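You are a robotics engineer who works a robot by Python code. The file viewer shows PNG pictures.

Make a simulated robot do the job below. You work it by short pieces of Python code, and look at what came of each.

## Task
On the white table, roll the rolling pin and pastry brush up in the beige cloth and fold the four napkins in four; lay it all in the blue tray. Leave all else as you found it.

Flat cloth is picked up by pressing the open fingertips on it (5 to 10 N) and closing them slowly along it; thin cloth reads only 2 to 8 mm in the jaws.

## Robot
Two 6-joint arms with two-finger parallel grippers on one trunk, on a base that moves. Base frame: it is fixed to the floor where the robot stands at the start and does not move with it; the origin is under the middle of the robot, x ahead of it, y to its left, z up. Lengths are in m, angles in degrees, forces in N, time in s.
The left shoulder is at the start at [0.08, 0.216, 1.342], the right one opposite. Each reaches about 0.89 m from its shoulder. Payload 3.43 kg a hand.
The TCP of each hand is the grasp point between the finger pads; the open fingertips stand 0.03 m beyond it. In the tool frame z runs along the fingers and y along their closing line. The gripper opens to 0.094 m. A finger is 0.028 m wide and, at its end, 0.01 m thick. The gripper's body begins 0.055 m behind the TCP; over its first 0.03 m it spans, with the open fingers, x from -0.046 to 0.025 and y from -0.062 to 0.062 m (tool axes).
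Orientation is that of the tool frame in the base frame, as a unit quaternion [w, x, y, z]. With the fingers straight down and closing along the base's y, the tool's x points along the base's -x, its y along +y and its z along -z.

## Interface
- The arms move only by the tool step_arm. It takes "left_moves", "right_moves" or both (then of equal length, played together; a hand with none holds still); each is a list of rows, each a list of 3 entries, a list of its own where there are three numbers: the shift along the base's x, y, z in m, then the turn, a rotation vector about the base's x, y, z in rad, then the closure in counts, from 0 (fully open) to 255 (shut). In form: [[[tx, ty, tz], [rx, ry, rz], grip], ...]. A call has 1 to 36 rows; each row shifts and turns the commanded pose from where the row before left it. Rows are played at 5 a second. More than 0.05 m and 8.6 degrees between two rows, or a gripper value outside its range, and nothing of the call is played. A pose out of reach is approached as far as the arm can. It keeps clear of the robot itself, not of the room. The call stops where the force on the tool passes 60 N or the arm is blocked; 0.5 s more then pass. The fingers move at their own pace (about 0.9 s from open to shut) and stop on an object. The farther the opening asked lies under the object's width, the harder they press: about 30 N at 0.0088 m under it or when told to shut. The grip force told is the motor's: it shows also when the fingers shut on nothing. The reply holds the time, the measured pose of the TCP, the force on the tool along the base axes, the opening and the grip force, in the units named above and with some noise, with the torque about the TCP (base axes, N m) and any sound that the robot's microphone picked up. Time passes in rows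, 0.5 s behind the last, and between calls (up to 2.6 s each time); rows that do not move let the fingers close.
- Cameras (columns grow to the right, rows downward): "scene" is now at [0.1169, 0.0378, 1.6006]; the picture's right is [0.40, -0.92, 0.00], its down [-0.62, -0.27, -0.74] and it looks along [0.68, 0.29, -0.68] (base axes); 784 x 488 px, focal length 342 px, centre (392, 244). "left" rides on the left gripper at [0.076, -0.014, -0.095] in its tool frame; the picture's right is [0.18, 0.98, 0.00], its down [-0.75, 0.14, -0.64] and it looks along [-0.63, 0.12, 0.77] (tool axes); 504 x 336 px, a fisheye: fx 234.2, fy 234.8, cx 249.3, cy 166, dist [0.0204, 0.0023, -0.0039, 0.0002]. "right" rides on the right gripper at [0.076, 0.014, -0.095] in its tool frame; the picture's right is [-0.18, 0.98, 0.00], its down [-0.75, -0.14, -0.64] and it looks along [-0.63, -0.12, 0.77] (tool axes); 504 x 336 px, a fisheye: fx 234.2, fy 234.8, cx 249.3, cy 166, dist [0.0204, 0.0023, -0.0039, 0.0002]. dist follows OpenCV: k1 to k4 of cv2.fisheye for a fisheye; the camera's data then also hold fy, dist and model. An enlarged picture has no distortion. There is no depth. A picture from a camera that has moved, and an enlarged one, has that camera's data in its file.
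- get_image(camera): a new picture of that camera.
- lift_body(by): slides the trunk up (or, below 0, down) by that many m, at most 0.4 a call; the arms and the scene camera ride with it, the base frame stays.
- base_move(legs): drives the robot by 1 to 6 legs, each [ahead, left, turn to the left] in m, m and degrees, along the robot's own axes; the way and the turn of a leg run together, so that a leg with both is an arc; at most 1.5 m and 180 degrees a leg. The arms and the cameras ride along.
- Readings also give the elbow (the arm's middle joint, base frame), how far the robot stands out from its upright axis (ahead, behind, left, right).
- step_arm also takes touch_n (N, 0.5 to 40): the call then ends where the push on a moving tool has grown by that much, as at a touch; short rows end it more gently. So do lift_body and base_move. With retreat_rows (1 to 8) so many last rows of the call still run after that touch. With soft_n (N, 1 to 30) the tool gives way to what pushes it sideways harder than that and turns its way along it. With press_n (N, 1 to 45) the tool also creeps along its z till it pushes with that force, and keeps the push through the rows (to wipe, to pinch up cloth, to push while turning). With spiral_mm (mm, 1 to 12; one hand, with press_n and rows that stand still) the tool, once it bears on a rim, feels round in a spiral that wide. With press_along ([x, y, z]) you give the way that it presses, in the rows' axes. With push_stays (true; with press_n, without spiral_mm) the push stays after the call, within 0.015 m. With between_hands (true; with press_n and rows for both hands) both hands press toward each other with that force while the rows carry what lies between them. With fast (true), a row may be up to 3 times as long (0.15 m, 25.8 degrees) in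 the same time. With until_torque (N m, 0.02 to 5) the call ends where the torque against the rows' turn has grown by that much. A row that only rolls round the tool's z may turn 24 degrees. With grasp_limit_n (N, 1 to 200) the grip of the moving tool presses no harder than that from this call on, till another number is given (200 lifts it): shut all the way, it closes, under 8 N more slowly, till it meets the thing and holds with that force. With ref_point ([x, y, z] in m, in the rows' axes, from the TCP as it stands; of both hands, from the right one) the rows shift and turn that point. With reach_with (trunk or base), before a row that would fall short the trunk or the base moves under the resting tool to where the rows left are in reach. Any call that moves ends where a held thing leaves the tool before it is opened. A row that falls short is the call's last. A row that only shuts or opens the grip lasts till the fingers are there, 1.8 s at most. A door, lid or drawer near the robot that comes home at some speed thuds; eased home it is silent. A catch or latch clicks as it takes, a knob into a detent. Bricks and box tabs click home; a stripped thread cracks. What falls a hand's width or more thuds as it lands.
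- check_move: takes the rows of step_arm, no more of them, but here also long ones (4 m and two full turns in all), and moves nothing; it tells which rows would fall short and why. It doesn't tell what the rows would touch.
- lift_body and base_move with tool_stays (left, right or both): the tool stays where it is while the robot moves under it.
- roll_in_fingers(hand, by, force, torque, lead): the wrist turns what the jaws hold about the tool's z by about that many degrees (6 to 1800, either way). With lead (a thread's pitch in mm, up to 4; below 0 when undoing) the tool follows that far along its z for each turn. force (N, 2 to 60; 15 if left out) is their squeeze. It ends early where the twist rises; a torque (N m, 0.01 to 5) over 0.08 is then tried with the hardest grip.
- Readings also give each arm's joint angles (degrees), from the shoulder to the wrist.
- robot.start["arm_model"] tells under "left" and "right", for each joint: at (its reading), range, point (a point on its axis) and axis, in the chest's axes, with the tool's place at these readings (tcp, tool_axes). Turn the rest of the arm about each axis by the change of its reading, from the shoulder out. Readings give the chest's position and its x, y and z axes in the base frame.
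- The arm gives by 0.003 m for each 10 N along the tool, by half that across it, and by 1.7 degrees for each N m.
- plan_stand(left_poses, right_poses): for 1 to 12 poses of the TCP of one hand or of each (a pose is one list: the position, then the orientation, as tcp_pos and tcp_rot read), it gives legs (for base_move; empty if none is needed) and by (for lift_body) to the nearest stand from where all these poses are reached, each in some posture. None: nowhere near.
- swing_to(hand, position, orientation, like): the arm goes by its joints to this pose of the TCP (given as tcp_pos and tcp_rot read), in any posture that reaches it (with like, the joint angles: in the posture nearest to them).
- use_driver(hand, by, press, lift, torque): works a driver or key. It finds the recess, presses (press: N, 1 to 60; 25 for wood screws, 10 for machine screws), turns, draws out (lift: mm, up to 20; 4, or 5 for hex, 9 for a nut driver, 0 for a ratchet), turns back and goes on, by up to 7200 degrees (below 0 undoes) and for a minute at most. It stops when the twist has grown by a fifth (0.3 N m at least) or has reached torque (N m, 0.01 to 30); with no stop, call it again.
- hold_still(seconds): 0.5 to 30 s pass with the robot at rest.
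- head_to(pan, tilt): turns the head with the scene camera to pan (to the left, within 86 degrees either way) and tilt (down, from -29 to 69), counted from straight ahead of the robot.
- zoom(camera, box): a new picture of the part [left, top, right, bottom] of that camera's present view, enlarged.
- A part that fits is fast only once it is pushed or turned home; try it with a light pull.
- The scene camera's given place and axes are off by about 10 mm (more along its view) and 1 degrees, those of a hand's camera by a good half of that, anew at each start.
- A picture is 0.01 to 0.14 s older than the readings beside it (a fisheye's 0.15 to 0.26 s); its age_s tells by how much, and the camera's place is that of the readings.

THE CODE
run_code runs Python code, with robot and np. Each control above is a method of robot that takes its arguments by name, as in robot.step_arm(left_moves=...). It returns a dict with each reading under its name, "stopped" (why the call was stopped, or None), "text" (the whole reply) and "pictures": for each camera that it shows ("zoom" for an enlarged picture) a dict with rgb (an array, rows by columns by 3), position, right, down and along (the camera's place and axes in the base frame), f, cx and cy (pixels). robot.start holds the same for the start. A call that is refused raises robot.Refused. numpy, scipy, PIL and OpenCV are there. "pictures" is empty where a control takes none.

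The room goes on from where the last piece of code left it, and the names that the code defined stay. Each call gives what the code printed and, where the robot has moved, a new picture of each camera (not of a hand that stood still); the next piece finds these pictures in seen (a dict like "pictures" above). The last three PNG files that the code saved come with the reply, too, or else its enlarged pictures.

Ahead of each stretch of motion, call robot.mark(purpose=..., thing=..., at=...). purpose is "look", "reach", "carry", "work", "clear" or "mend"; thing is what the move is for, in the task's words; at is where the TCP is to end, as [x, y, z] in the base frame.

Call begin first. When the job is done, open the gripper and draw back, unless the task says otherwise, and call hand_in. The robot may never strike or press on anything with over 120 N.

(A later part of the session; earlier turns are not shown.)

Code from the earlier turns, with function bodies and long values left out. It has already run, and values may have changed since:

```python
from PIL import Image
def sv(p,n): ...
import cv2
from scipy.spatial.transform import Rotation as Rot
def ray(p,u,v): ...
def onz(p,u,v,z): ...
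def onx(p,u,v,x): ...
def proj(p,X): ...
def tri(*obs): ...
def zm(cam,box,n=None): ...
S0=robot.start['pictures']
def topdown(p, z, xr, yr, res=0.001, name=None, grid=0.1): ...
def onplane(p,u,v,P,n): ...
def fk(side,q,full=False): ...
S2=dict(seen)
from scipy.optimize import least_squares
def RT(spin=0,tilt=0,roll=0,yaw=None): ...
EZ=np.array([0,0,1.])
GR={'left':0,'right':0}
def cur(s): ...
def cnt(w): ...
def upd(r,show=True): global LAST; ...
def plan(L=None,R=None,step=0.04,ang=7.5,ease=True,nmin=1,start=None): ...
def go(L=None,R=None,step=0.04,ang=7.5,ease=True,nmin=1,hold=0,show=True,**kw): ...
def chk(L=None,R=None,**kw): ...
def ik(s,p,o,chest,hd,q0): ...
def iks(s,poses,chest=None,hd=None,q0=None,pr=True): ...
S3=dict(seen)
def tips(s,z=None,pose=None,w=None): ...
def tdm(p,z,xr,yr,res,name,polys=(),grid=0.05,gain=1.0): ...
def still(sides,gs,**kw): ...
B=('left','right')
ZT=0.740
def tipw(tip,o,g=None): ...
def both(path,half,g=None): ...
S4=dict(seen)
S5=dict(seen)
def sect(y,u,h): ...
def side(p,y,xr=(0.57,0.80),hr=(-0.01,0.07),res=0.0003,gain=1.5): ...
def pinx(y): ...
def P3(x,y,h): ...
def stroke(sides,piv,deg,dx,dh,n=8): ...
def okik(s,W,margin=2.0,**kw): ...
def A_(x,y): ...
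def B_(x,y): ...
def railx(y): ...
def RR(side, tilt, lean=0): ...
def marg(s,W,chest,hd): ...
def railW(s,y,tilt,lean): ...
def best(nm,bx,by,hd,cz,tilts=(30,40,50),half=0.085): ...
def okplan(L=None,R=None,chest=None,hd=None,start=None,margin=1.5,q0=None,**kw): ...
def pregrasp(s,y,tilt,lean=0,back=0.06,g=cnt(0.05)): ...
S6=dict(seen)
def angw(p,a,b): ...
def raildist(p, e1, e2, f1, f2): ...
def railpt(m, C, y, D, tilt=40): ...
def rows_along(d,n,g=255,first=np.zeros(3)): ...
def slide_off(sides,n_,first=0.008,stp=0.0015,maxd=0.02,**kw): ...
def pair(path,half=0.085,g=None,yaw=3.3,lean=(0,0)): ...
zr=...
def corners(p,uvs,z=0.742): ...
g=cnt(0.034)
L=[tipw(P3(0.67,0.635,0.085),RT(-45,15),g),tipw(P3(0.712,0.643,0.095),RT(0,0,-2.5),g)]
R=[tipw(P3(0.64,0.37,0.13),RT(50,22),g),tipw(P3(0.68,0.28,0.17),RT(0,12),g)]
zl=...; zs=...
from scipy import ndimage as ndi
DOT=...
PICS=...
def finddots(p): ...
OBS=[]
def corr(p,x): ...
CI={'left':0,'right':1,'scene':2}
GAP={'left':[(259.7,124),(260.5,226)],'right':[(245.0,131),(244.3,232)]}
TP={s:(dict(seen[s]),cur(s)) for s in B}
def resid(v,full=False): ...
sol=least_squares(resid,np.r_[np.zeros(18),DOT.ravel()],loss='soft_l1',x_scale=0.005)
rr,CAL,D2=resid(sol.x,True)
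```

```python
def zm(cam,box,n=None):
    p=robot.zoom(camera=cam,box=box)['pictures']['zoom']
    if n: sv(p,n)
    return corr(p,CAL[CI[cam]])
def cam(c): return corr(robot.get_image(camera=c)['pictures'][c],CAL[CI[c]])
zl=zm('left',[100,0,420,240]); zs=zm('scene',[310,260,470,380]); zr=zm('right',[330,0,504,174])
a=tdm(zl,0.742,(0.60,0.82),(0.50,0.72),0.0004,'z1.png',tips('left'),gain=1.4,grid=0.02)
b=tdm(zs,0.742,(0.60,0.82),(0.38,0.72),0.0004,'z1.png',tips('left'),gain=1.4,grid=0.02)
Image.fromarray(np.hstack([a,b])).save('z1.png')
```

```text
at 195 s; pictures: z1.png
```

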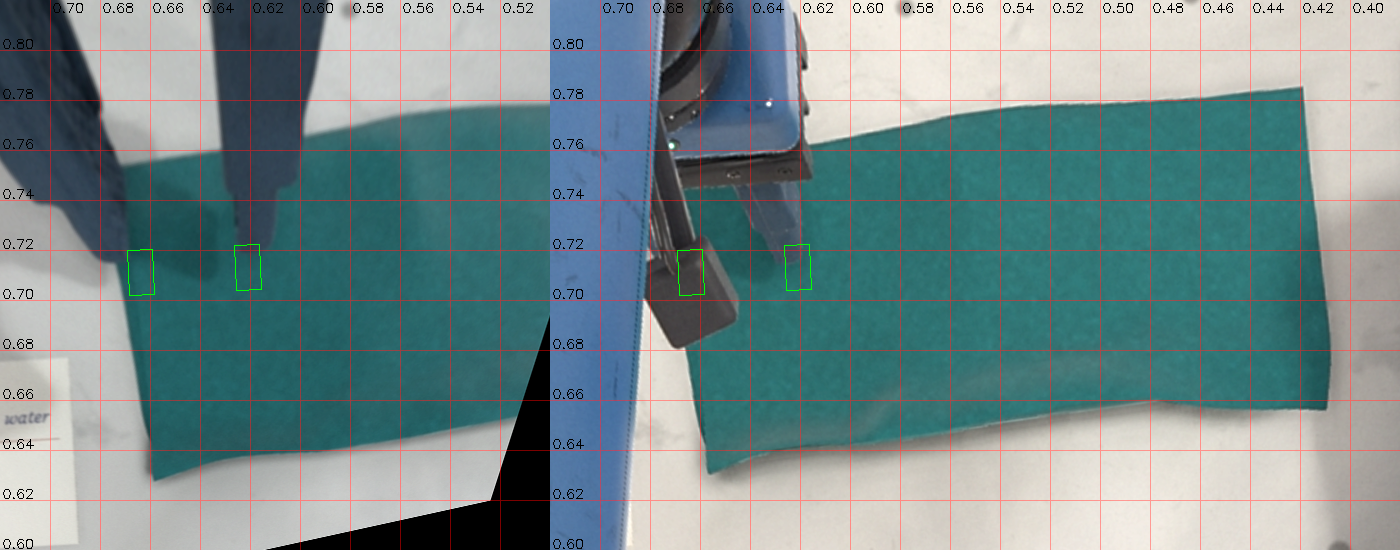

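```python
def eyv(yaw): return np.array([-np.sin(np.radians(yaw)),np.cos(np.radians(yaw)),0])
def scoop(s,edge,yaw,sg,w=0.033,gap=0.003,press=6,h0=0.0035,lean=2.5,via=None):
    # edge: point of the cloth's edge; sg=+1 if the outside is toward +y
    ey=eyv(yaw)*sg; o=RT(0,0,-lean*sg,yaw=yaw); g=cnt(w+0.001)
    c=np.r_[edge[:2],ZT]+ey*(gap-w/2); key={'left':'L','right':'R'}[s]
    go(**{key:(via or [])+[tipw(c+EZ*h0,o,g)]},step=0.015,show=False)
    still([s],[g]*4,press_n=press)
    n=8; gs=np.linspace(g,255,n+1)[1:].round()
    rows=[[(-ey*(w/2-0.002)/n).tolist(),[0,0,0],int(x)] for x in gs]+[[[0,0,0],[0,0,0],255]]
    upd(robot.step_arm(**{s+'_moves':rows},press_n=press)); GR[s]=255
scoop('left',[0.695,0.670],8,+1)
zl=zm('left',[150,0,400,230],'z1.png')
```

```text
t 196.9 stopped: None base [0.243, 0.4665, 2.7] chest z 1.3796
  left [0.697, 0.6585, 0.7706] z-axis [ 0.01 -0.04 -1.  ] F [-1.8, 1.4, 6.3] w 0.0329 gF 0.5 q [-5.7, 5.4, 0.0, 82.7, 2.2, -87.7, 10.8]
  right [0.6743, 0.2795, 0.8794] z-axis [ 0.21  0.01 -0.98] F [-1.4, -2.2, 0.5] w 0.0339 gF 0.1 q [-1.2, -7.6, 0.0, 115.8, 0.0, -96.1, 1.0]
   ["left joints allow a turn about the tool's z of: [180.0, -160.0]"]
t 198.9 stopped: None base [0.243, 0.4665, 2.7] chest z 1.3795
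  left [0.6995, 0.6445, 0.7709] z-axis [ 0.01 -0.05 -1.  ] F [0.5, 2.8, 5.7] w 0.0028 gF 4.3 q [-7.5, 6.0, 0.0, 82.2, 2.6, -87.6, 12.7]
  right [0.6741, 0.2789, 0.8792] z-axis [ 0.21  0.01 -0.98] F [-0.9, -1.1, 0.6] w 0.0339 gF 0.1 q [-1.1, -7.6, 0.0, 115.8, 0.0, -96.1, 0.9]
   ["left joints allow a turn about the tool's z of: [180.0, -160.0]"]
at 199 s; pictures: scene, left, z1.png
```

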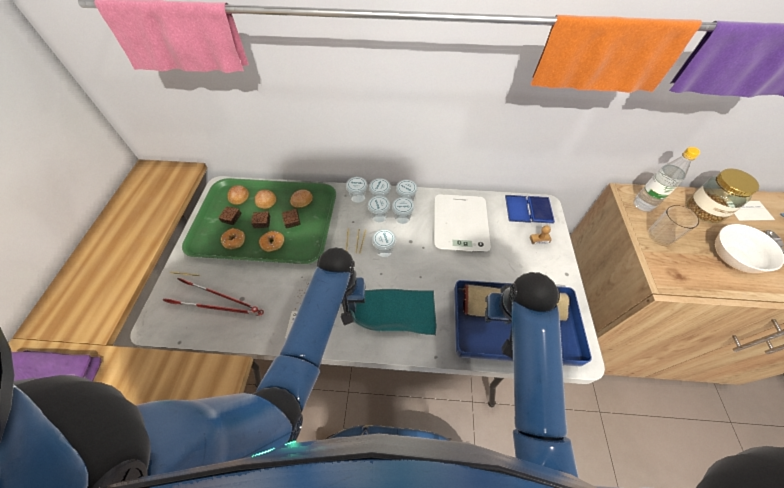

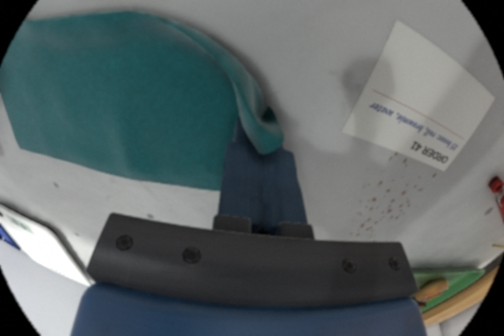

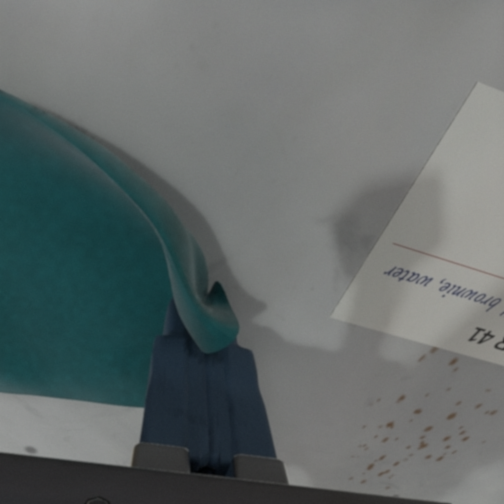

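```python
still(['left'],[255,255])
robot.mark(purpose='work',thing='teal napkin: fold it in four',at=[0.72,0.44,0.785])
go(L=[tipw(P3(0.70,0.640,0.025),RT(0,0,0,yaw=8)),tipw(P3(0.702,0.625,0.052),RT(0,0,3,yaw=8))],step=0.015)
zl=zm('left',[100,0,400,230],'z1.png'); zs=zm('scene',[330,265,450,345],'z2.png'); zr=zm('right',[330,0,504,174],'z3.png')
```

```text
t 199.4 stopped: None base [0.243, 0.4665, 2.7] chest z 1.3795
  left [0.6995, 0.6445, 0.7709] z-axis [ 0.01 -0.05 -1.  ] F [0.2, 2.8, 5.8] w 0.0028 gF 4.5 q [-7.5, 6.0, 0.0, 82.2, 2.6, -87.6, 12.7]
  right [0.6741, 0.2788, 0.8793] z-axis [ 0.21  0.01 -0.98] F [-0.8, -1.2, 0.6] w 0.0339 gF 0.0 q [-1.1, -7.6, 0.0, 115.9, 0.0, -96.1, 0.9]
   ["left joints allow a turn about the tool's z of: [180.0, -160.0]"]
t 200.8 stopped: None base [0.243, 0.4665, 2.7] chest z 1.3795
  left [0.7024, 0.6224, 0.8194] z-axis [-0.01  0.06 -1.  ] F [0.9, 0.6, -1.1] w 0.0028 gF 4.1 q [-13.6, 7.1, 0.0, 89.4, -3.2, -97.5, 18.5]
  right [0.6745, 0.2787, 0.8792] z-axis [ 0.21  0.01 -0.98] F [-0.8, -1.1, 0.5] w 0.0339 gF 0.1 q [-1.1, -7.6, 0.0, 115.9, 0.0, -96.2, 0.9]
   ["left joints allow a turn about the tool's z of: [190.0, -150.0]"]
at 201 s; pictures: scene, left, z1.png, z2.png, z3.png
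```

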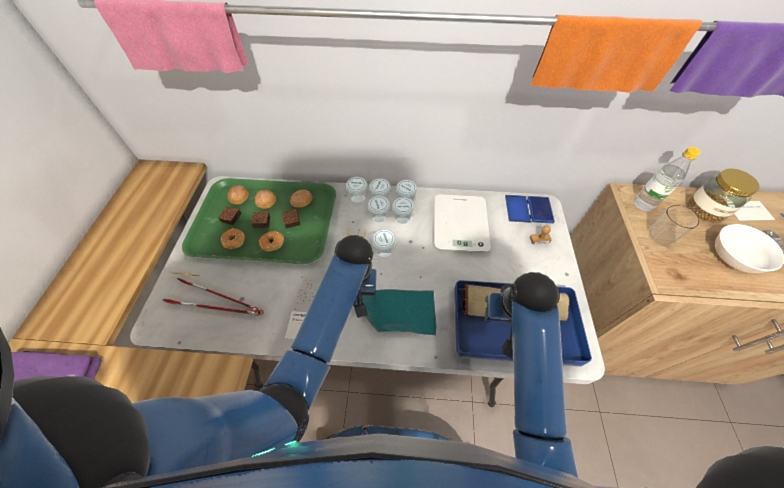

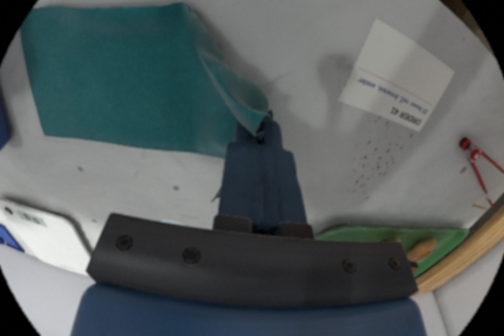

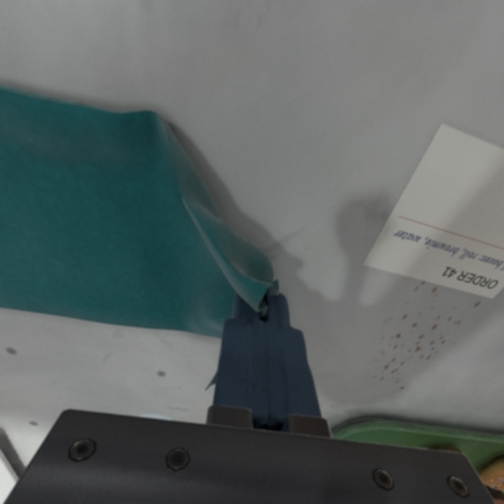

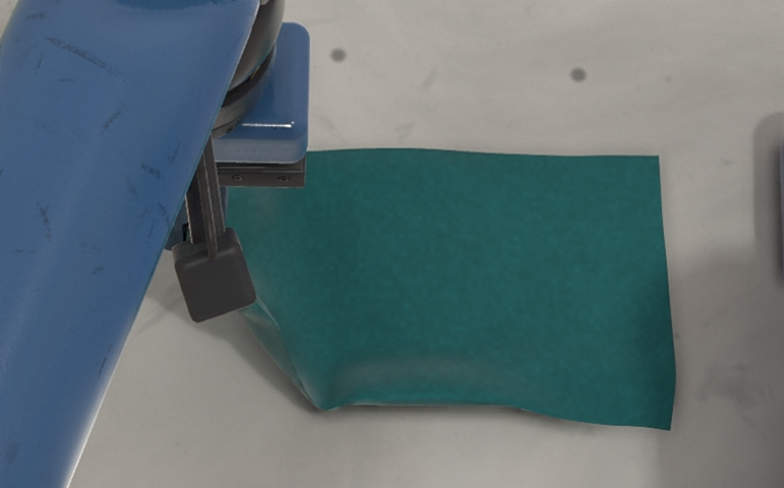

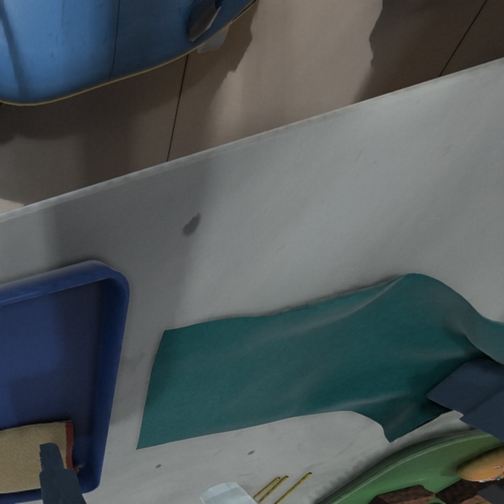

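```python
mid=np.array([0.7075,0.541,ZT]); ey=eyv(6)
L=[tipw(mid+ey*a+EZ*h,RT(0,0,ro,yaw=w),255) for a,h,ro,w in [(0.05,0.078,6,7.5),(0.0,0.089,10,6.5),(-0.055,0.072,14,5.5),(-0.088,0.04,18,5),(-0.10,0.015,20,4.5)]]
if okplan(L,None,step=0.02):
    go(L=L,step=0.02,grasp_limit_n=200)
    zl=zm('left',[150,0,450,230],'z1.png'); zs=zm('scene',[350,265,470,345],'z2.png')
```

```text
left rows 13 min margin 9.3 at row 6 [0.709 0.527 0.858] [ -29.   15.   85.   -9. -106.   30.] max joint step 9
t 204.1 stopped: None base [0.243, 0.4665, 2.7] chest z 1.3795
  left [0.7187, 0.4319, 0.7827] z-axis [-0.03  0.34 -0.94] F [0.0, 0.6, 1.0] w 0.0028 gF 4.0 q [-40.7, 33.7, 0.0, 40.4, -14.5, -88.0, 44.7]
  right [0.6745, 0.2788, 0.8791] z-axis [ 0.21  0.01 -0.98] F [-0.8, -1.1, 0.6] w 0.0339 gF 0.0 q [-1.1, -7.6, 0.0, 115.9, 0.0, -96.1, 0.9]
   ["left joints allow a turn about the tool's z of: [210.0, -120.0]"]
at 204 s; pictures: scene, left, z1.png, z2.png
```

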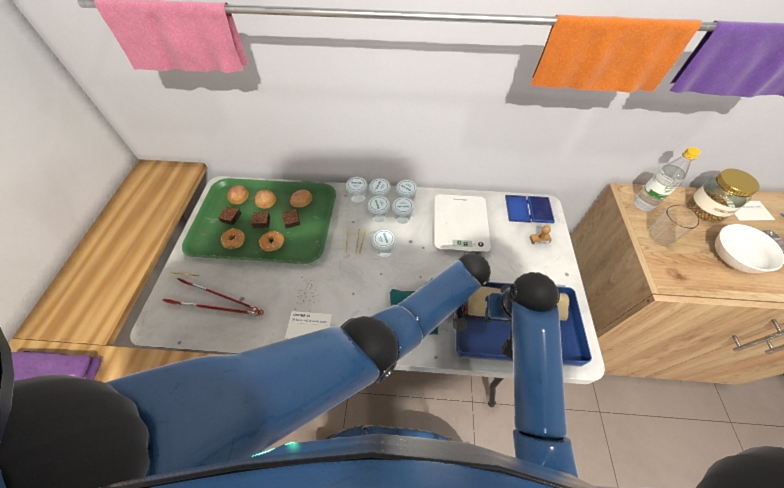

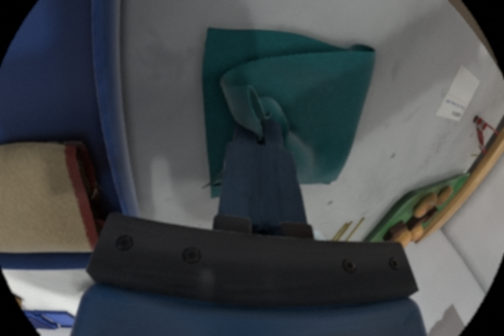

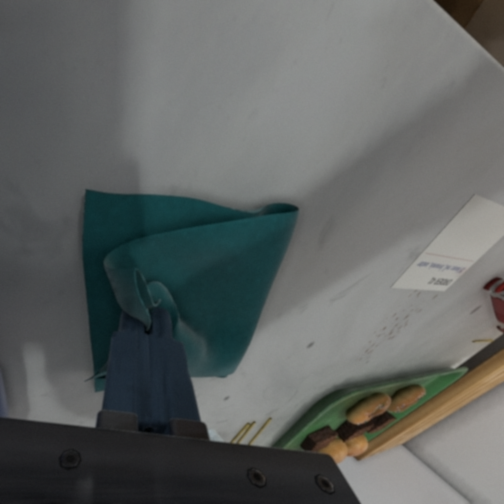

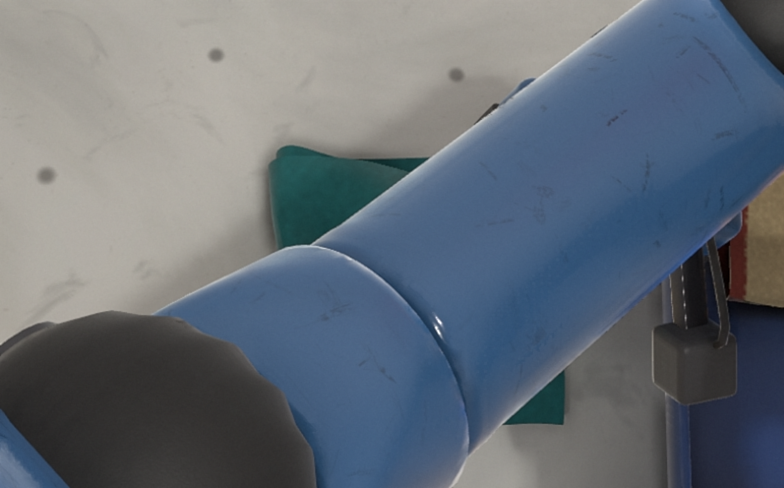

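```python
zl=zm('left',[190,15,390,200],'z1.png'); zr=zm('right',[330,10,490,150],'z2.png')
tdm(zl,0.748,(0.60,0.82),(0.37,0.60),0.0003,'z3.png',tips('left'),gain=1.6,grid=0.02);
```

```text
at 204 s; pictures: z1.png, z2.png, z3.png
```

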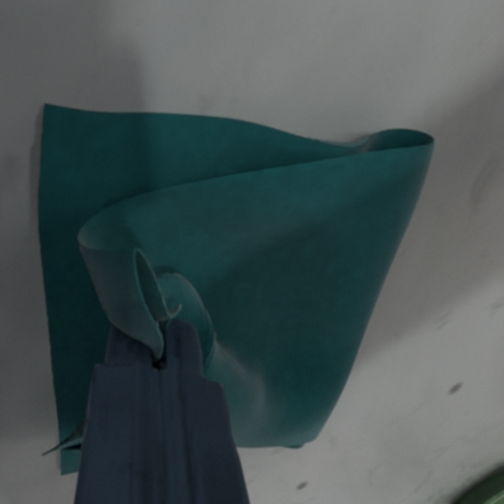

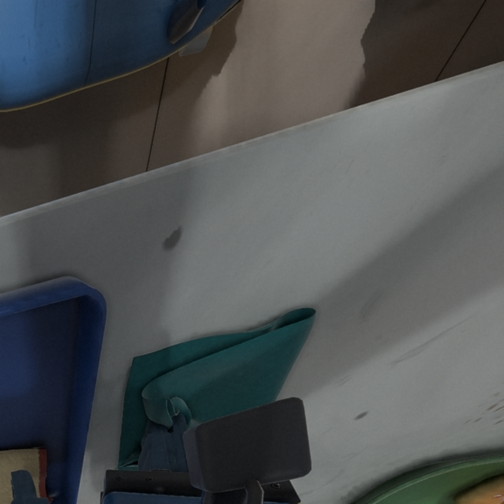

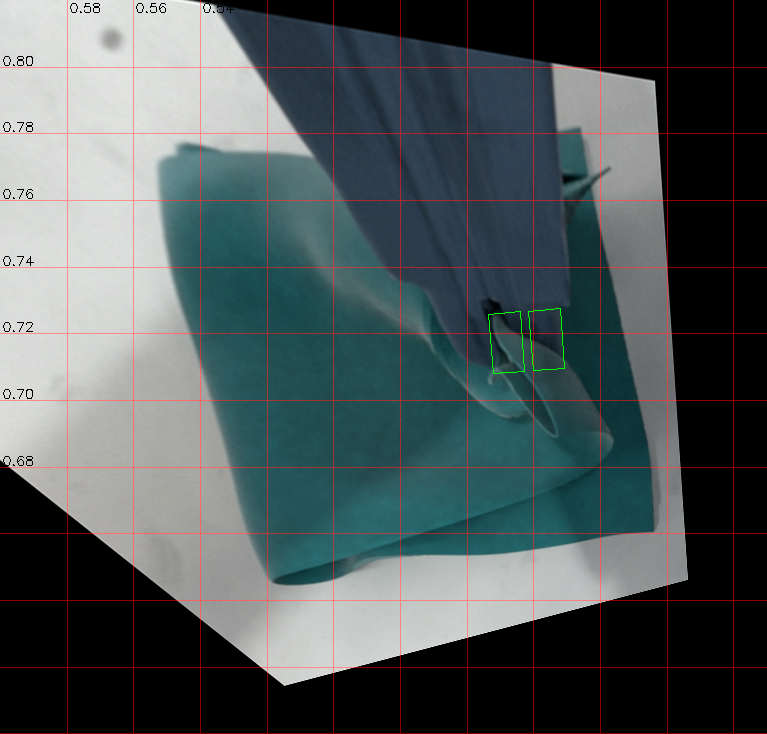

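```python
robot.mark(purpose='clear',thing='teal napkin',at=[0.72,0.62,0.88])
g=cnt(0.018); ey=eyv(9)
still(['left'],[g])
L=[tipw(mid+ey*a+EZ*h,RT(0,0,ro,yaw=w),g) for a,h,ro,w in [(-0.118,0.014,16,6),(-0.134,0.017,10,6)]]
L[0]=(L[0][0]+[-0.004,0,0],)+L[0][1:]; L[1]=(L[1][0]+[-0.008,0,0],)+L[1][1:]
L2=[tipw(P3(0.718,0.415,0.06),RT(0,3,4),g),tipw(P3(0.72,0.53,0.10),RT(-25,8,0),g),tipw(P3(0.74,0.72,0.13),RT(-60,14,0),cnt(0.03))]
if okplan(L+L2,None):
    go(L=L,step=0.01,show=False); go(L=L2)
    zs=zm('scene',[350,265,470,345],'z2.png'); zr=zm('right',[330,10,490,150],'z1.png')
```

```text
t 204.8 stopped: None base [0.243, 0.4665, 2.7] chest z 1.3795
  left [0.7184, 0.4318, 0.7829] z-axis [-0.03  0.34 -0.94] F [-0.1, -0.2, 0.9] w 0.0178 gF 0.1 q [-40.8, 33.6, 0.0, 40.6, -14.5, -88.1, 44.6]
  right [0.6745, 0.2788, 0.8791] z-axis [ 0.21  0.01 -0.98] F [-0.9, -1.1, 0.6] w 0.0339 gF 0.1 q [-1.1, -7.6, 0.0, 115.9, 0.0, -96.1, 0.9]
   ["left joints allow a turn about the tool's z of: [210.0, -120.0]"]
   left rows 12 min margin 16.7 at row 8 [0.718 0.583 0.881] [-19.   6. 102.  -4. -98. -17.] max joint step 21
t 208.8 stopped: None base [0.243, 0.4665, 2.7] chest z 1.3795
  left [0.7331, 0.7194, 0.8982] z-axis [ 0.24  0.01 -0.97] F [-0.4, -0.3, 0.1] w 0.0287 gF 0.0 q [1.9, 4.6, 0.0, 105.8, 0.5, -96.6, -61.4]
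  right [0.6745, 0.2787, 0.8791] z-axis [ 0.21  0.01 -0.98] F [-1.0, -0.7, 0.3] w 0.0339 gF 0.1 q [-1.1, -7.6, 0.0, 115.9, 0.0, -96.1, 0.9]
   ["left joints allow a turn about the tool's z of: [110.0, -230.0]"]
at 209 s; pictures: scene, left, z2.png, z1.png
```

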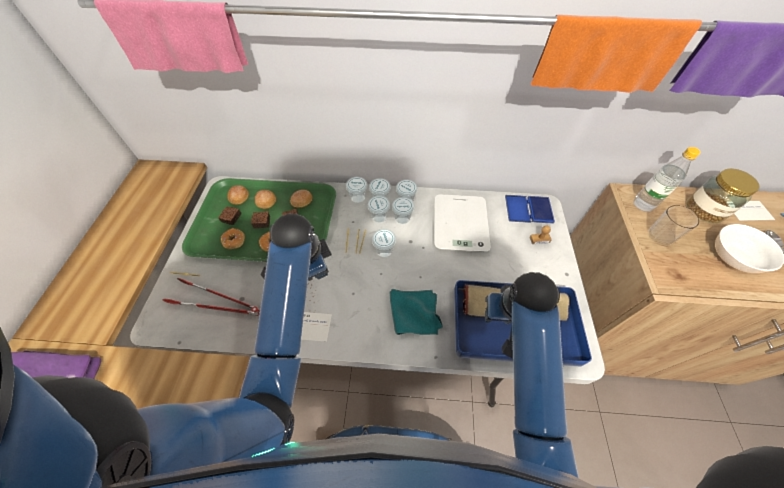

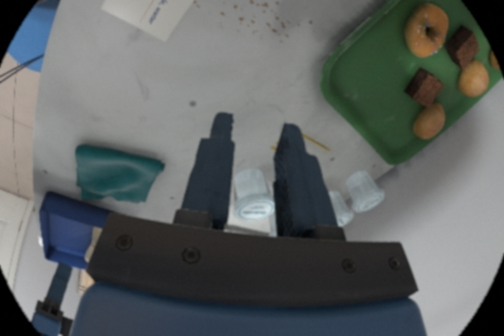

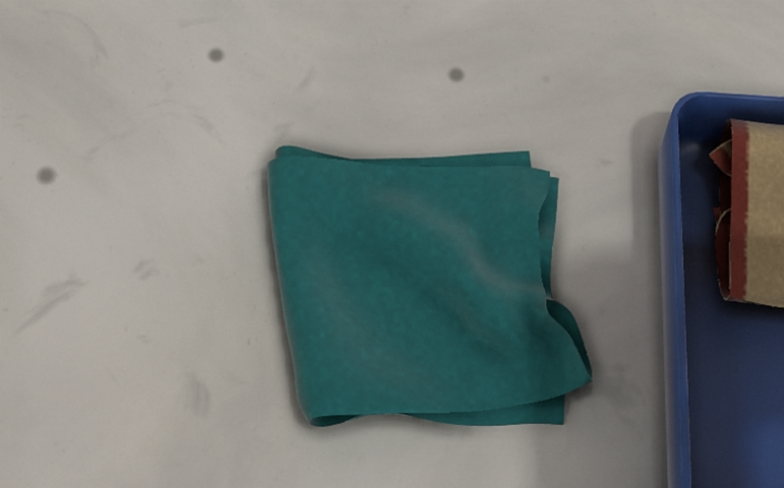

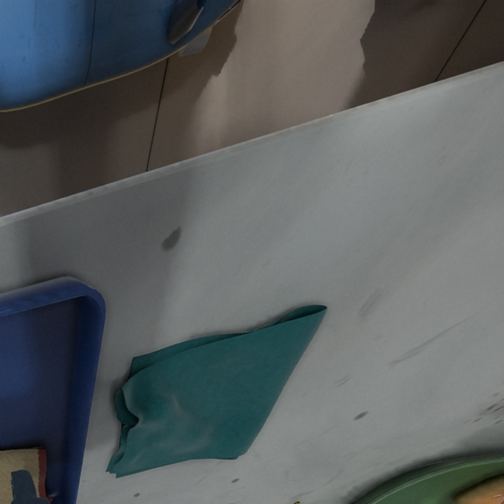

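```python
tdm(zs,0.746,(0.60,0.82),(0.34,0.60),0.0003,'z3.png',gain=1.5,grid=0.02);
zt=zm('scene',[440,270,610,380]); zr=zm('right',[10,0,360,230])
a=tdm(zt,0.785,(0.59,0.85),(0.02,0.40),0.0006,'z1.png',gain=1.3,grid=0.02); b=tdm(cam('right'),0.743,(0.59,0.85),(0.02,0.40),0.0006,'z1.png',gain=1.5,grid=0.02)
Image.fromarray(np.hstack([a,b])).save('z1.png')
```

```text
at 209 s; pictures: z3.png, z1.png
```

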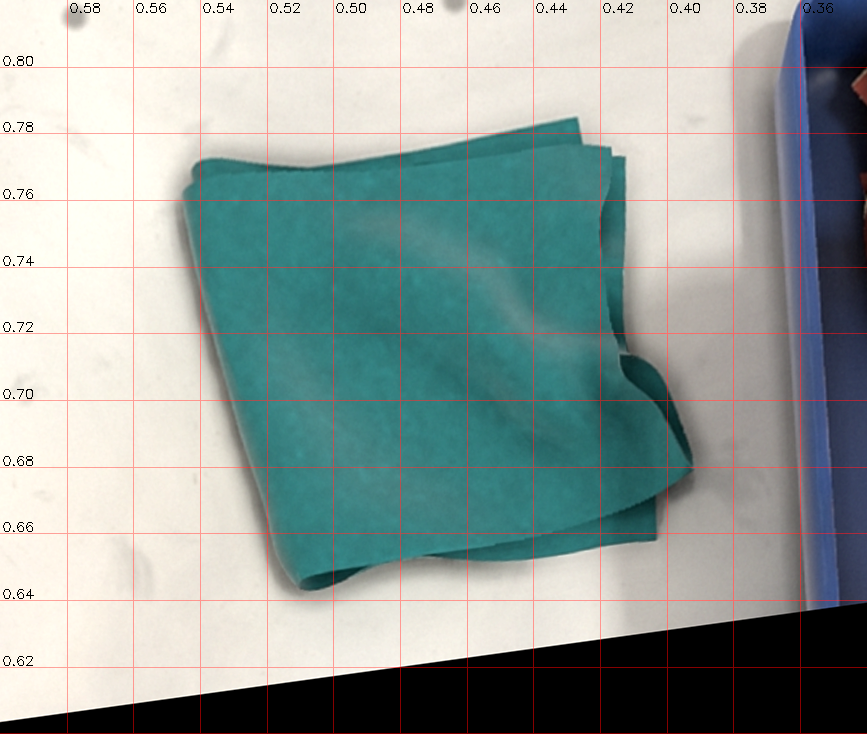

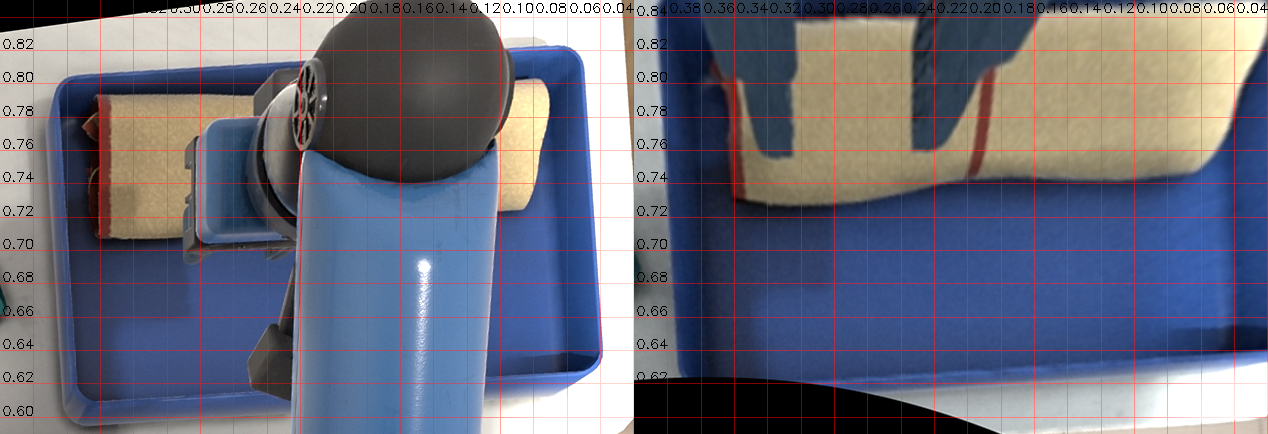

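```python
def scoop(s,edge,yaw,sg,w=0.033,gap=0.003,press=6,h0=0.005,lean=2.5,via=None,n=7,follow=1.0):
    ey=eyv(yaw)*sg; o=RT(0,0,-lean*sg,yaw=yaw); g=cnt(w+0.001)
    c=np.r_[edge[:2],ZT]+ey*(gap-w/2); key={'left':'L','right':'R'}[s]
    go(**{key:[tipw(c+EZ*0.02,o,g),tipw(c+EZ*h0,o,g)]},step=0.015,show=False)
    still([s],[g]*5,press_n=press)
    gs=list(np.linspace(g,cnt(0.009),n)[1:].round())+[255]
    rows=[[(-ey*follow*(w/2-0.002)/n).tolist(),[0,0,0],int(x)] for x in gs]+[[[0,0,0],[0,0,0],255]]
    upd(robot.step_arm(**{s+'_moves':rows},press_n=press)); GR[s]=255
robot.mark(purpose='reach',thing='teal napkin, folded in four',at=[0.709,0.522,0.772])
g=cnt(0.031)
R=[tipw(P3(0.70,0.42,0.085),RT(0,4,-1,yaw=10),g),tipw(P3(0.709,0.521,0.04),RT(0,0,-2.5,yaw=14),g)]
if okplan(None,R):
    go(R=R); zr=zm('right',[100,0,400,230],'z2.png')
    tdm(zr,0.746,(0.62,0.80),(0.38,0.60),0.0003,'z1.png',tips('right'),gain=1.6,grid=0.02)
```

```text
right rows 8 min margin 15.3 at row 4 [0.696 0.404 0.859] [ -21.    4.  100.   -2. -100.   14.] max joint step 9
t 210.8 stopped: None base [0.243, 0.4665, 2.7] chest z 1.3795
  left [0.7323, 0.7195, 0.8986] z-axis [ 0.24  0.01 -0.97] F [-0.3, 0.1, -1.0] w 0.0287 gF 0.2 q [1.9, 4.5, 0.0, 106.1, 0.4, -96.8, -61.3]
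  right [0.7088, 0.5229, 0.8101] z-axis [ 0.   -0.05 -1.  ] F [0.3, -1.7, 1.9] w 0.0308 gF 0.1 q [-33.4, 18.6, 0.0, 72.2, -2.2, -92.2, 22.4]
   ["right joints allow a turn about the tool's z of: [150.0, -190.0]"]
at 211 s; pictures: scene, right, z2.png, z1.png
```

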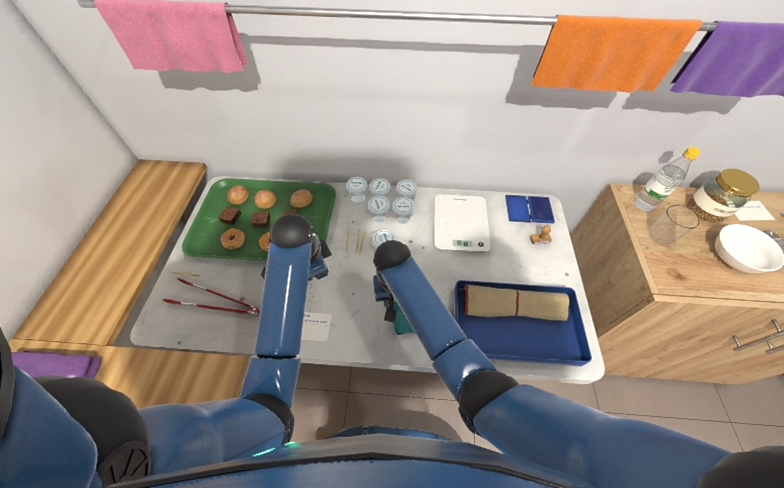

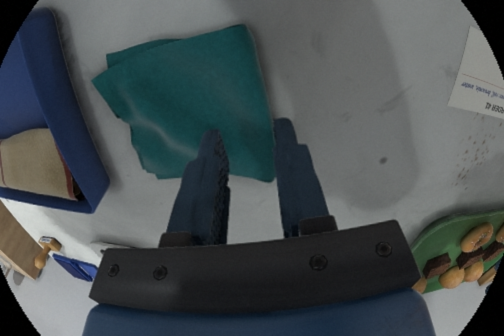

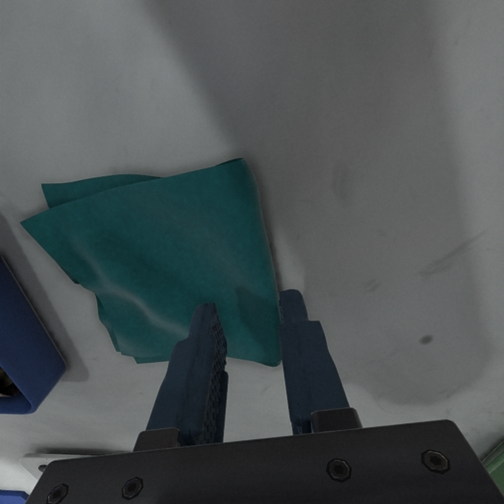

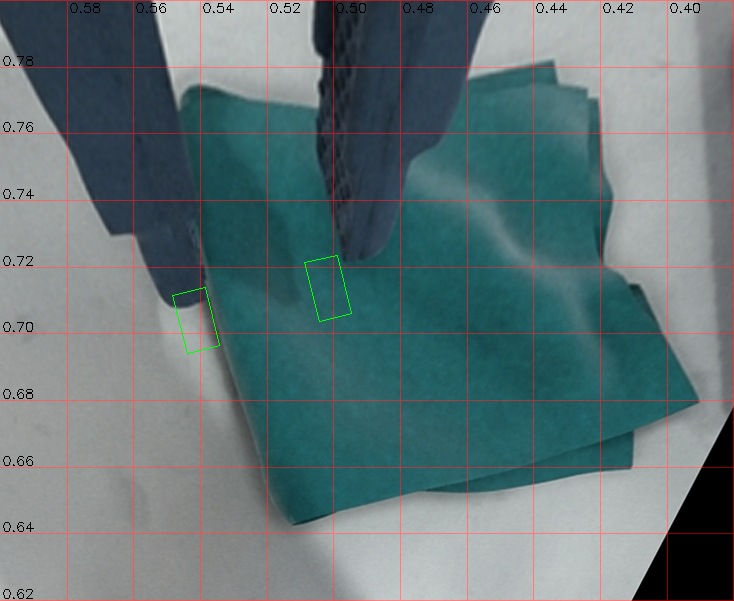

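```python
scoop('right',[0.706,0.535],14,+1,w=0.030,gap=0.004)
zr=zm('right',[130,0,370,200],'z2.png')
robot.mark(purpose='carry',thing='teal napkin, folded in four',at=[0.69,0.17,0.785])
go(R=[tipw(P3(0.712,0.508,0.03),RT(0,0,-2,yaw=14)),tipw(P3(0.714,0.485,0.075),RT(0,2,0,yaw=13))],step=0.02)
zr=zm('right',[130,0,370,200],'z1.png'); zl=zm('left',[40,110,220,240],'z3.png')
```

```text
t 213.2 stopped: None base [0.243, 0.4665, 2.7] chest z 1.3796
  left [0.7321, 0.7194, 0.8988] z-axis [ 0.24  0.01 -0.97] F [-0.1, 0.2, -0.9] w 0.0287 gF 0.0 q [1.9, 4.5, 0.0, 106.1, 0.4, -96.7, -61.3]
  right [0.709, 0.5259, 0.771] z-axis [ 0.01 -0.04 -1.  ] F [-1.0, -0.4, 2.8] w 0.0308 gF 0.0 q [-33.8, 19.9, 0.0, 63.1, -2.5, -83.9, 23.1]
   ["right joints allow a turn about the tool's z of: [150.0, -190.0]"]
t 215.1 stopped: None base [0.243, 0.4665, 2.7] chest z 1.3795
  left [0.732, 0.7195, 0.8986] z-axis [ 0.24  0.01 -0.97] F [-0.4, 0.2, -0.8] w 0.0287 gF 0.0 q [1.9, 4.5, 0.0, 106.1, 0.4, -96.7, -61.3]
  right [0.7117, 0.5138, 0.7728] z-axis [ 0.02 -0.04 -1.  ] F [-0.2, 1.7, 6.0] w 0.0063 gF 13.9 q [-32.4, 18.4, 0.0, 65.7, -2.4, -84.2, 21.3]
   ["right joints allow a turn about the tool's z of: [150.0, -190.0]"]
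t 216.6 stopped: None base [0.243, 0.4665, 2.7] chest z 1.3795
  left [0.7324, 0.7193, 0.8985] z-axis [ 0.24  0.01 -0.97] F [-0.5, 0.0, -0.9] w 0.0287 gF 0.1 q [1.9, 4.5, 0.0, 106.0, 0.4, -96.7, -61.3]
  right [0.7125, 0.4836, 0.8422] z-axis [ 0.02  0.   -1.  ] F [-1.1, -0.2, 1.2] w 0.0046 gF 8.2 q [-28.2, 13.6, 0.0, 85.1, -0.5, -97.4, 17.8]
   ["right joints allow a turn about the tool's z of: [150.0, -190.0]"]
at 217 s; pictures: scene, right, z2.png, z1.png, z3.png
```

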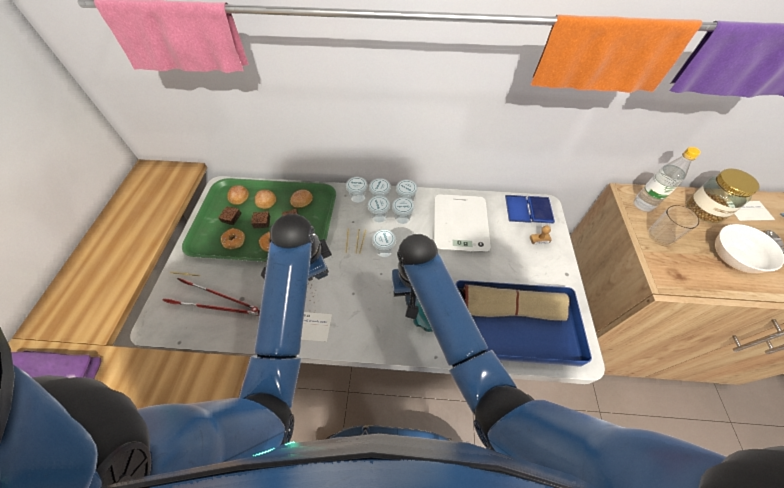

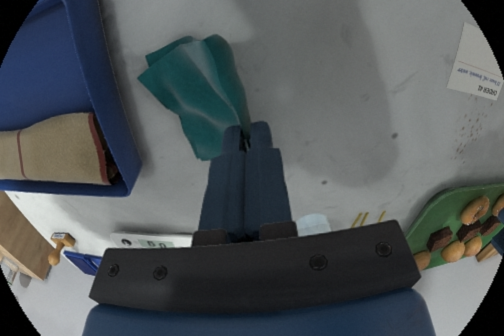

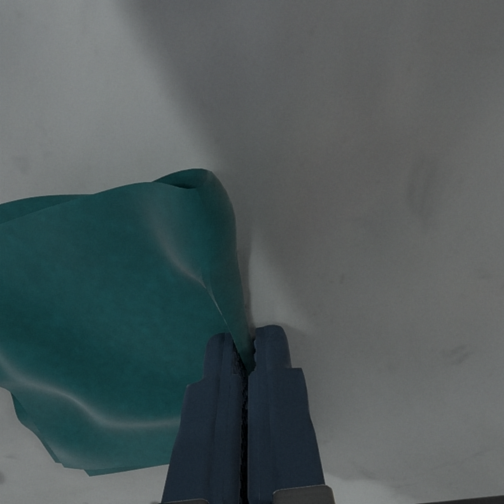

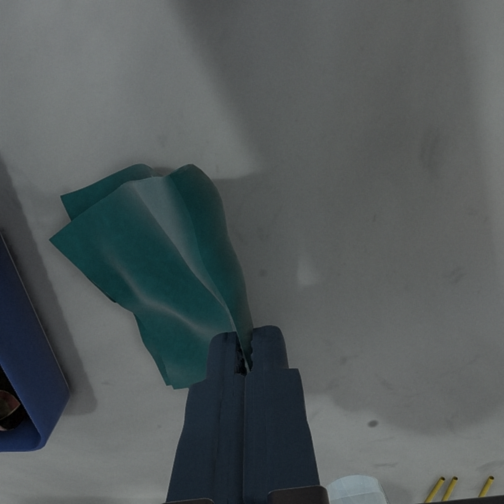

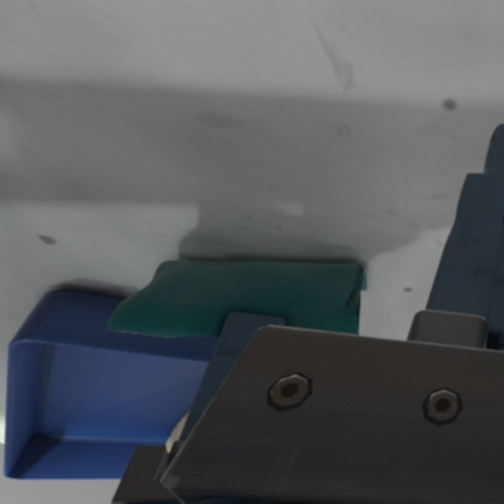

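```python
R=[tipw(P3(0.712,0.465,0.15),RT(0,6,0,yaw=12)),tipw(P3(0.703,0.38,0.175),RT(0,8,0,yaw=11)),tipw(P3(0.696,0.16,0.165),RT(0,6,-3,yaw=10)),tipw(P3(0.696,0.088,0.128),RT(0,2,-8,yaw=9))]
if okplan(None,R):
    go(R=R,step=0.035); zr=zm('right',[100,0,400,230],'z2.png'); zt=zm('scene',[480,270,610,380],'z1.png')
```

```text
right rows 13 min margin 2.0 at row 8 [0.694 0.256 0.942] [   2.    1.  119.   -0. -113.  -10.] max joint step 9
t 220.3 stopped: None base [0.243, 0.4665, 2.7] chest z 1.3795
  left [0.7325, 0.7194, 0.8984] z-axis [ 0.24  0.01 -0.97] F [-0.5, 0.0, -0.9] w 0.0287 gF 0.2 q [1.9, 4.5, 0.0, 106.0, 0.4, -96.7, -61.3]
  right [0.6943, 0.0922, 0.8976] z-axis [ 0.06 -0.14 -0.99] F [-0.2, 0.1, 0.6] w 0.0046 gF 8.0 q [23.9, 4.7, 0.0, 106.2, -6.1, -104.8, -31.9]
   ["right joints allow a turn about the tool's z of: [200.0, -140.0]"]
at 221 s; pictures: scene, right, z2.png, z1.png
```

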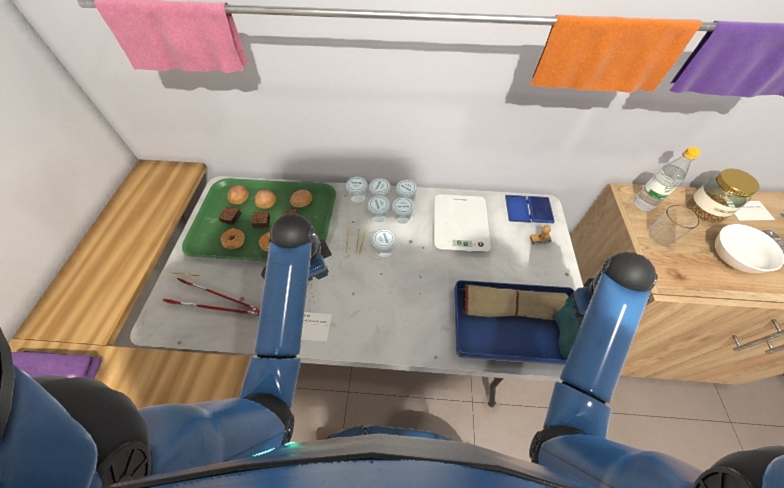

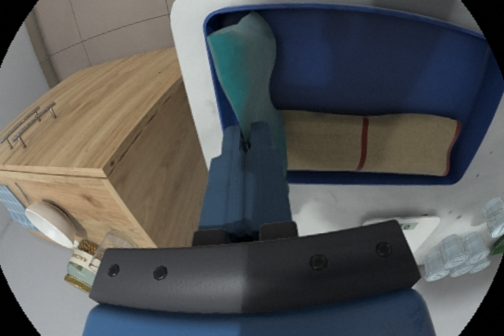

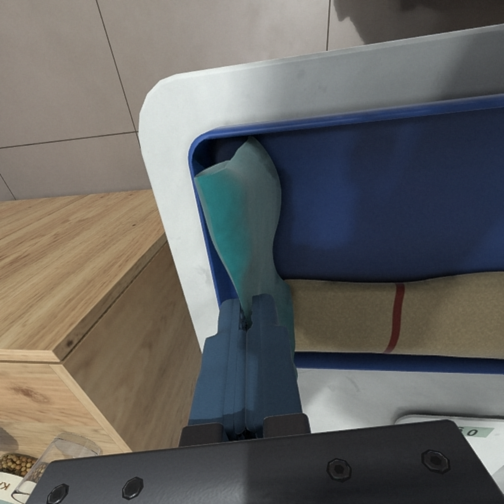

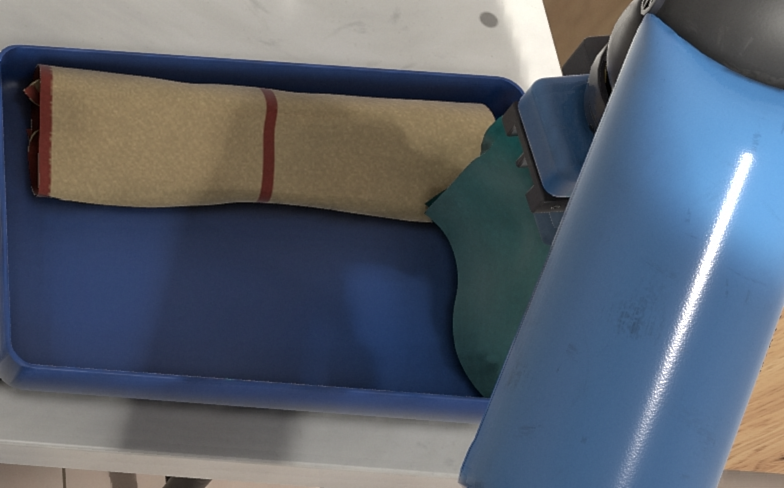

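```python
print(tri((zt,427,205),(zr,293,282)))
print(tri((zt,484,396),(zr,250,137)))
zr2=zm('right',[190,0,330,160],'z2.png')
```

```text
(array([0.7392, 0.1093, 0.7611]), array([0.0042, 0.0042]))
(array([0.6378, 0.075 , 0.7354]), array([0.0055, 0.0055]))
at 221 s; pictures: z2.png
```

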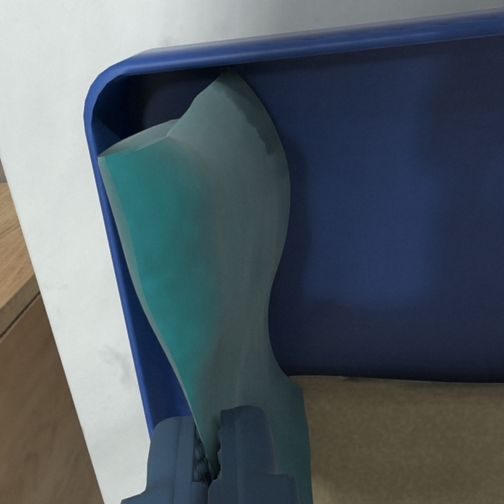

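```python
R=[tipw(P3(x,y,h),RT(0,t,ro,yaw=w)) for x,y,h,t,ro,w in [(0.699,0.073,0.146,3,-8,8),(0.698,0.092,0.126,2,-10,7),(0.696,0.127,0.087,0,-15,7),(0.694,0.165,0.046,0,-21,7),(0.692,0.188,0.02,0,-25,7)]]
if okplan(None,R,step=0.018):
    go(R=R,step=0.018)
    zr=zm('right',[100,0,400,230],'z2.png'); zt=zm('scene',[480,270,610,380],'z1.png')
```

```text
right rows 13 min margin 8.0 at row 2 [0.697 0.077 0.916] [  26.    7.  107.   -6. -107.  -33.] max joint step 4
t 224.2 stopped: None base [0.243, 0.4665, 2.7] chest z 1.3795
  left [0.7325, 0.7193, 0.8984] z-axis [ 0.24  0.01 -0.97] F [-0.3, 0.1, -0.9] w 0.0287 gF 0.0 q [1.9, 4.5, 0.0, 106.0, 0.4, -96.7, -61.3]
  right [0.6908, 0.2008, 0.7874] z-axis [ 0.04 -0.42 -0.91] F [0.3, -2.0, 2.1] w 0.0042 gF 8.0 q [-2.3, -0.2, 0.0, 89.0, -25.0, -88.5, -1.1]
   ["right joints allow a turn about the tool's z of: [170.0, -170.0]"]
at 224 s; pictures: scene, right, z2.png, z1.png
```

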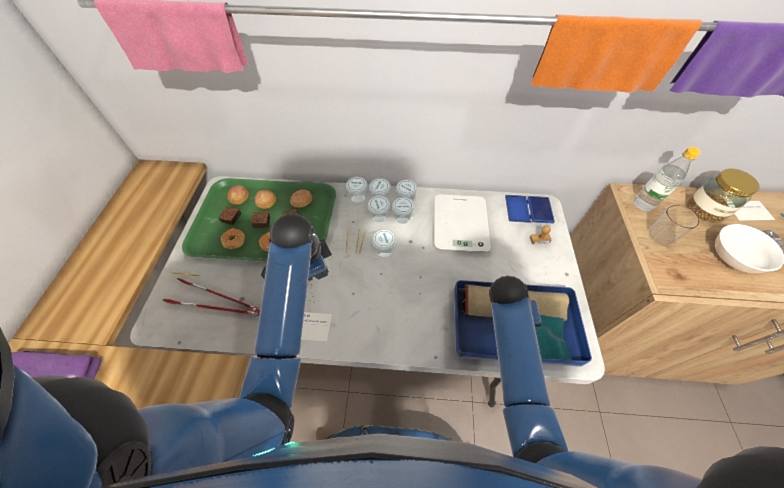

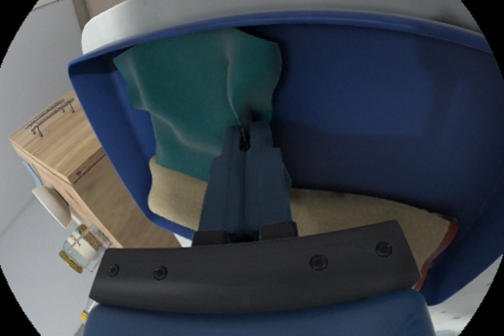

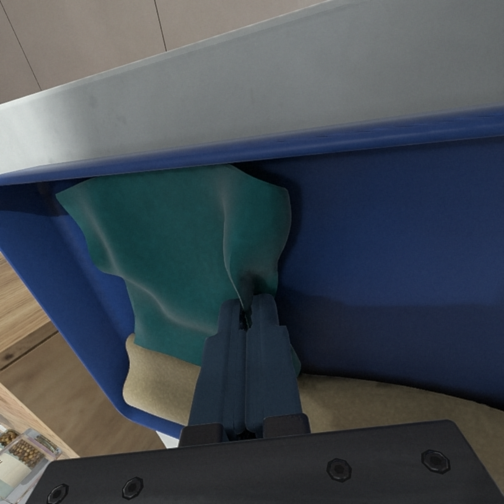

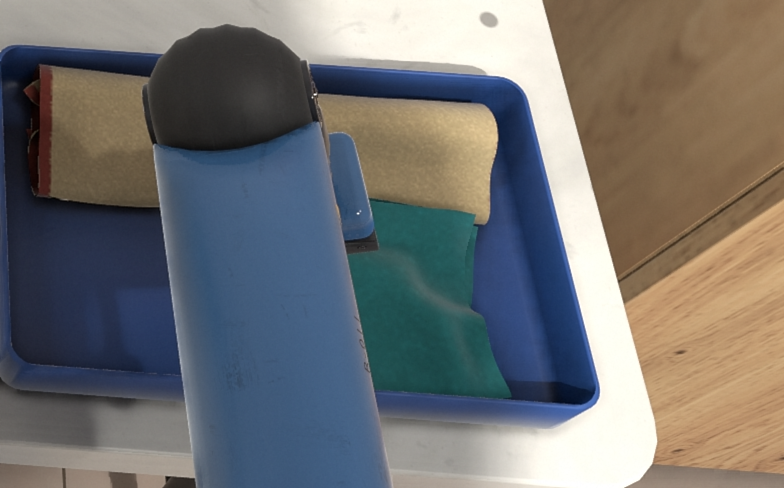

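```python
robot.mark(purpose='clear',thing='teal napkin',at=[0.69,0.24,0.88])
still(['right'],[cnt(0.02)],grasp_limit_n=200)
go(R=[tipw(P3(0.691,0.20,0.035),RT(0,0,-23,yaw=7)),tipw(P3(0.70,0.21,0.085),RT(15,8,-10,yaw=5),cnt(0.03)),tipw(P3(0.73,0.19,0.15),RT(45,18,0),cnt(0.04))],step=0.03)
zr=zm('right',[60,0,400,230],'z2.png'); zt=zm('scene',[450,270,610,380],'z1.png')
def railx(y): return 1.0265-(y-0.644)*np.tan(np.radians(3.3))
RZ=1.332
CY={'pink':1.012,'teal':0.73,'orange':0.162,'purple':-0.111}
for bx,by in [(0.26,0.40),(0.26,0.36),(0.28,0.40)]:
    for cz in (1.40,1.44): print(bx,by,cz,'orange',best('orange',bx,by,2.8,cz,tilts=(40,46)))
```

```text
t 224.8 stopped: None base [0.243, 0.4665, 2.7] chest z 1.3795
  left [0.7325, 0.7193, 0.8984] z-axis [ 0.24  0.01 -0.97] F [-0.6, 0.1, -0.8] w 0.0287 gF 0.0 q [1.9, 4.5, 0.0, 106.0, 0.4, -96.7, -61.3]
  right [0.6899, 0.2005, 0.7869] z-axis [ 0.04 -0.42 -0.91] F [1.1, -1.5, 1.7] w 0.0203 gF 0.2 q [-2.3, -0.3, 0.0, 89.0, -24.9, -88.5, -1.1]
   ["right joints allow a turn about the tool's z of: [170.0, -170.0]"]
t 227.0 stopped: None base [0.243, 0.4665, 2.7] chest z 1.3795
  left [0.7326, 0.7192, 0.8984] z-axis [ 0.24  0.01 -0.97] F [-0.5, 0.0, -0.7] w 0.0287 gF 0.1 q [1.9, 4.5, 0.0, 106.0, 0.4, -96.7, -61.3]
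  right [0.7213, 0.189, 0.9188] z-axis [ 0.31  0.02 -0.95] F [-1.6, -0.7, 0.0] w 0.0395 gF 0.0 q [14.9, -1.1, 0.0, 115.5, 4.9, -96.9, -58.9]
   ["right joints allow a turn about the tool's z of: [230.0, -110.0]"]
0.26 0.4 1.4 orange ['t40 L22(-20) R4(0)', 't46 L24(-20) R8(0)']
0.26 0.4 1.44 orange ['t40 L24(-20) R7(0)', 't46 L27(-20) R11(0)']
0.26 0.36 1.4 orange ['t40 L18(-20) R3(0)', 't46 L23(0) R7(0)']
0.26 0.36 1.44 orange ['t40 L23(0) R6(0)', 't46 L24(0) R10(0)']
0.28 0.4 1.4 orange ['t40 L18(-20) R1(0)', 't46 L23(0) R5(0)']
0.28 0.4 1.44 orange ['t40 L20(-20) R4(0)', 't46 L24(0) R8(0)']
at 227 s; pictures: scene, right, z2.png, z1.png
```

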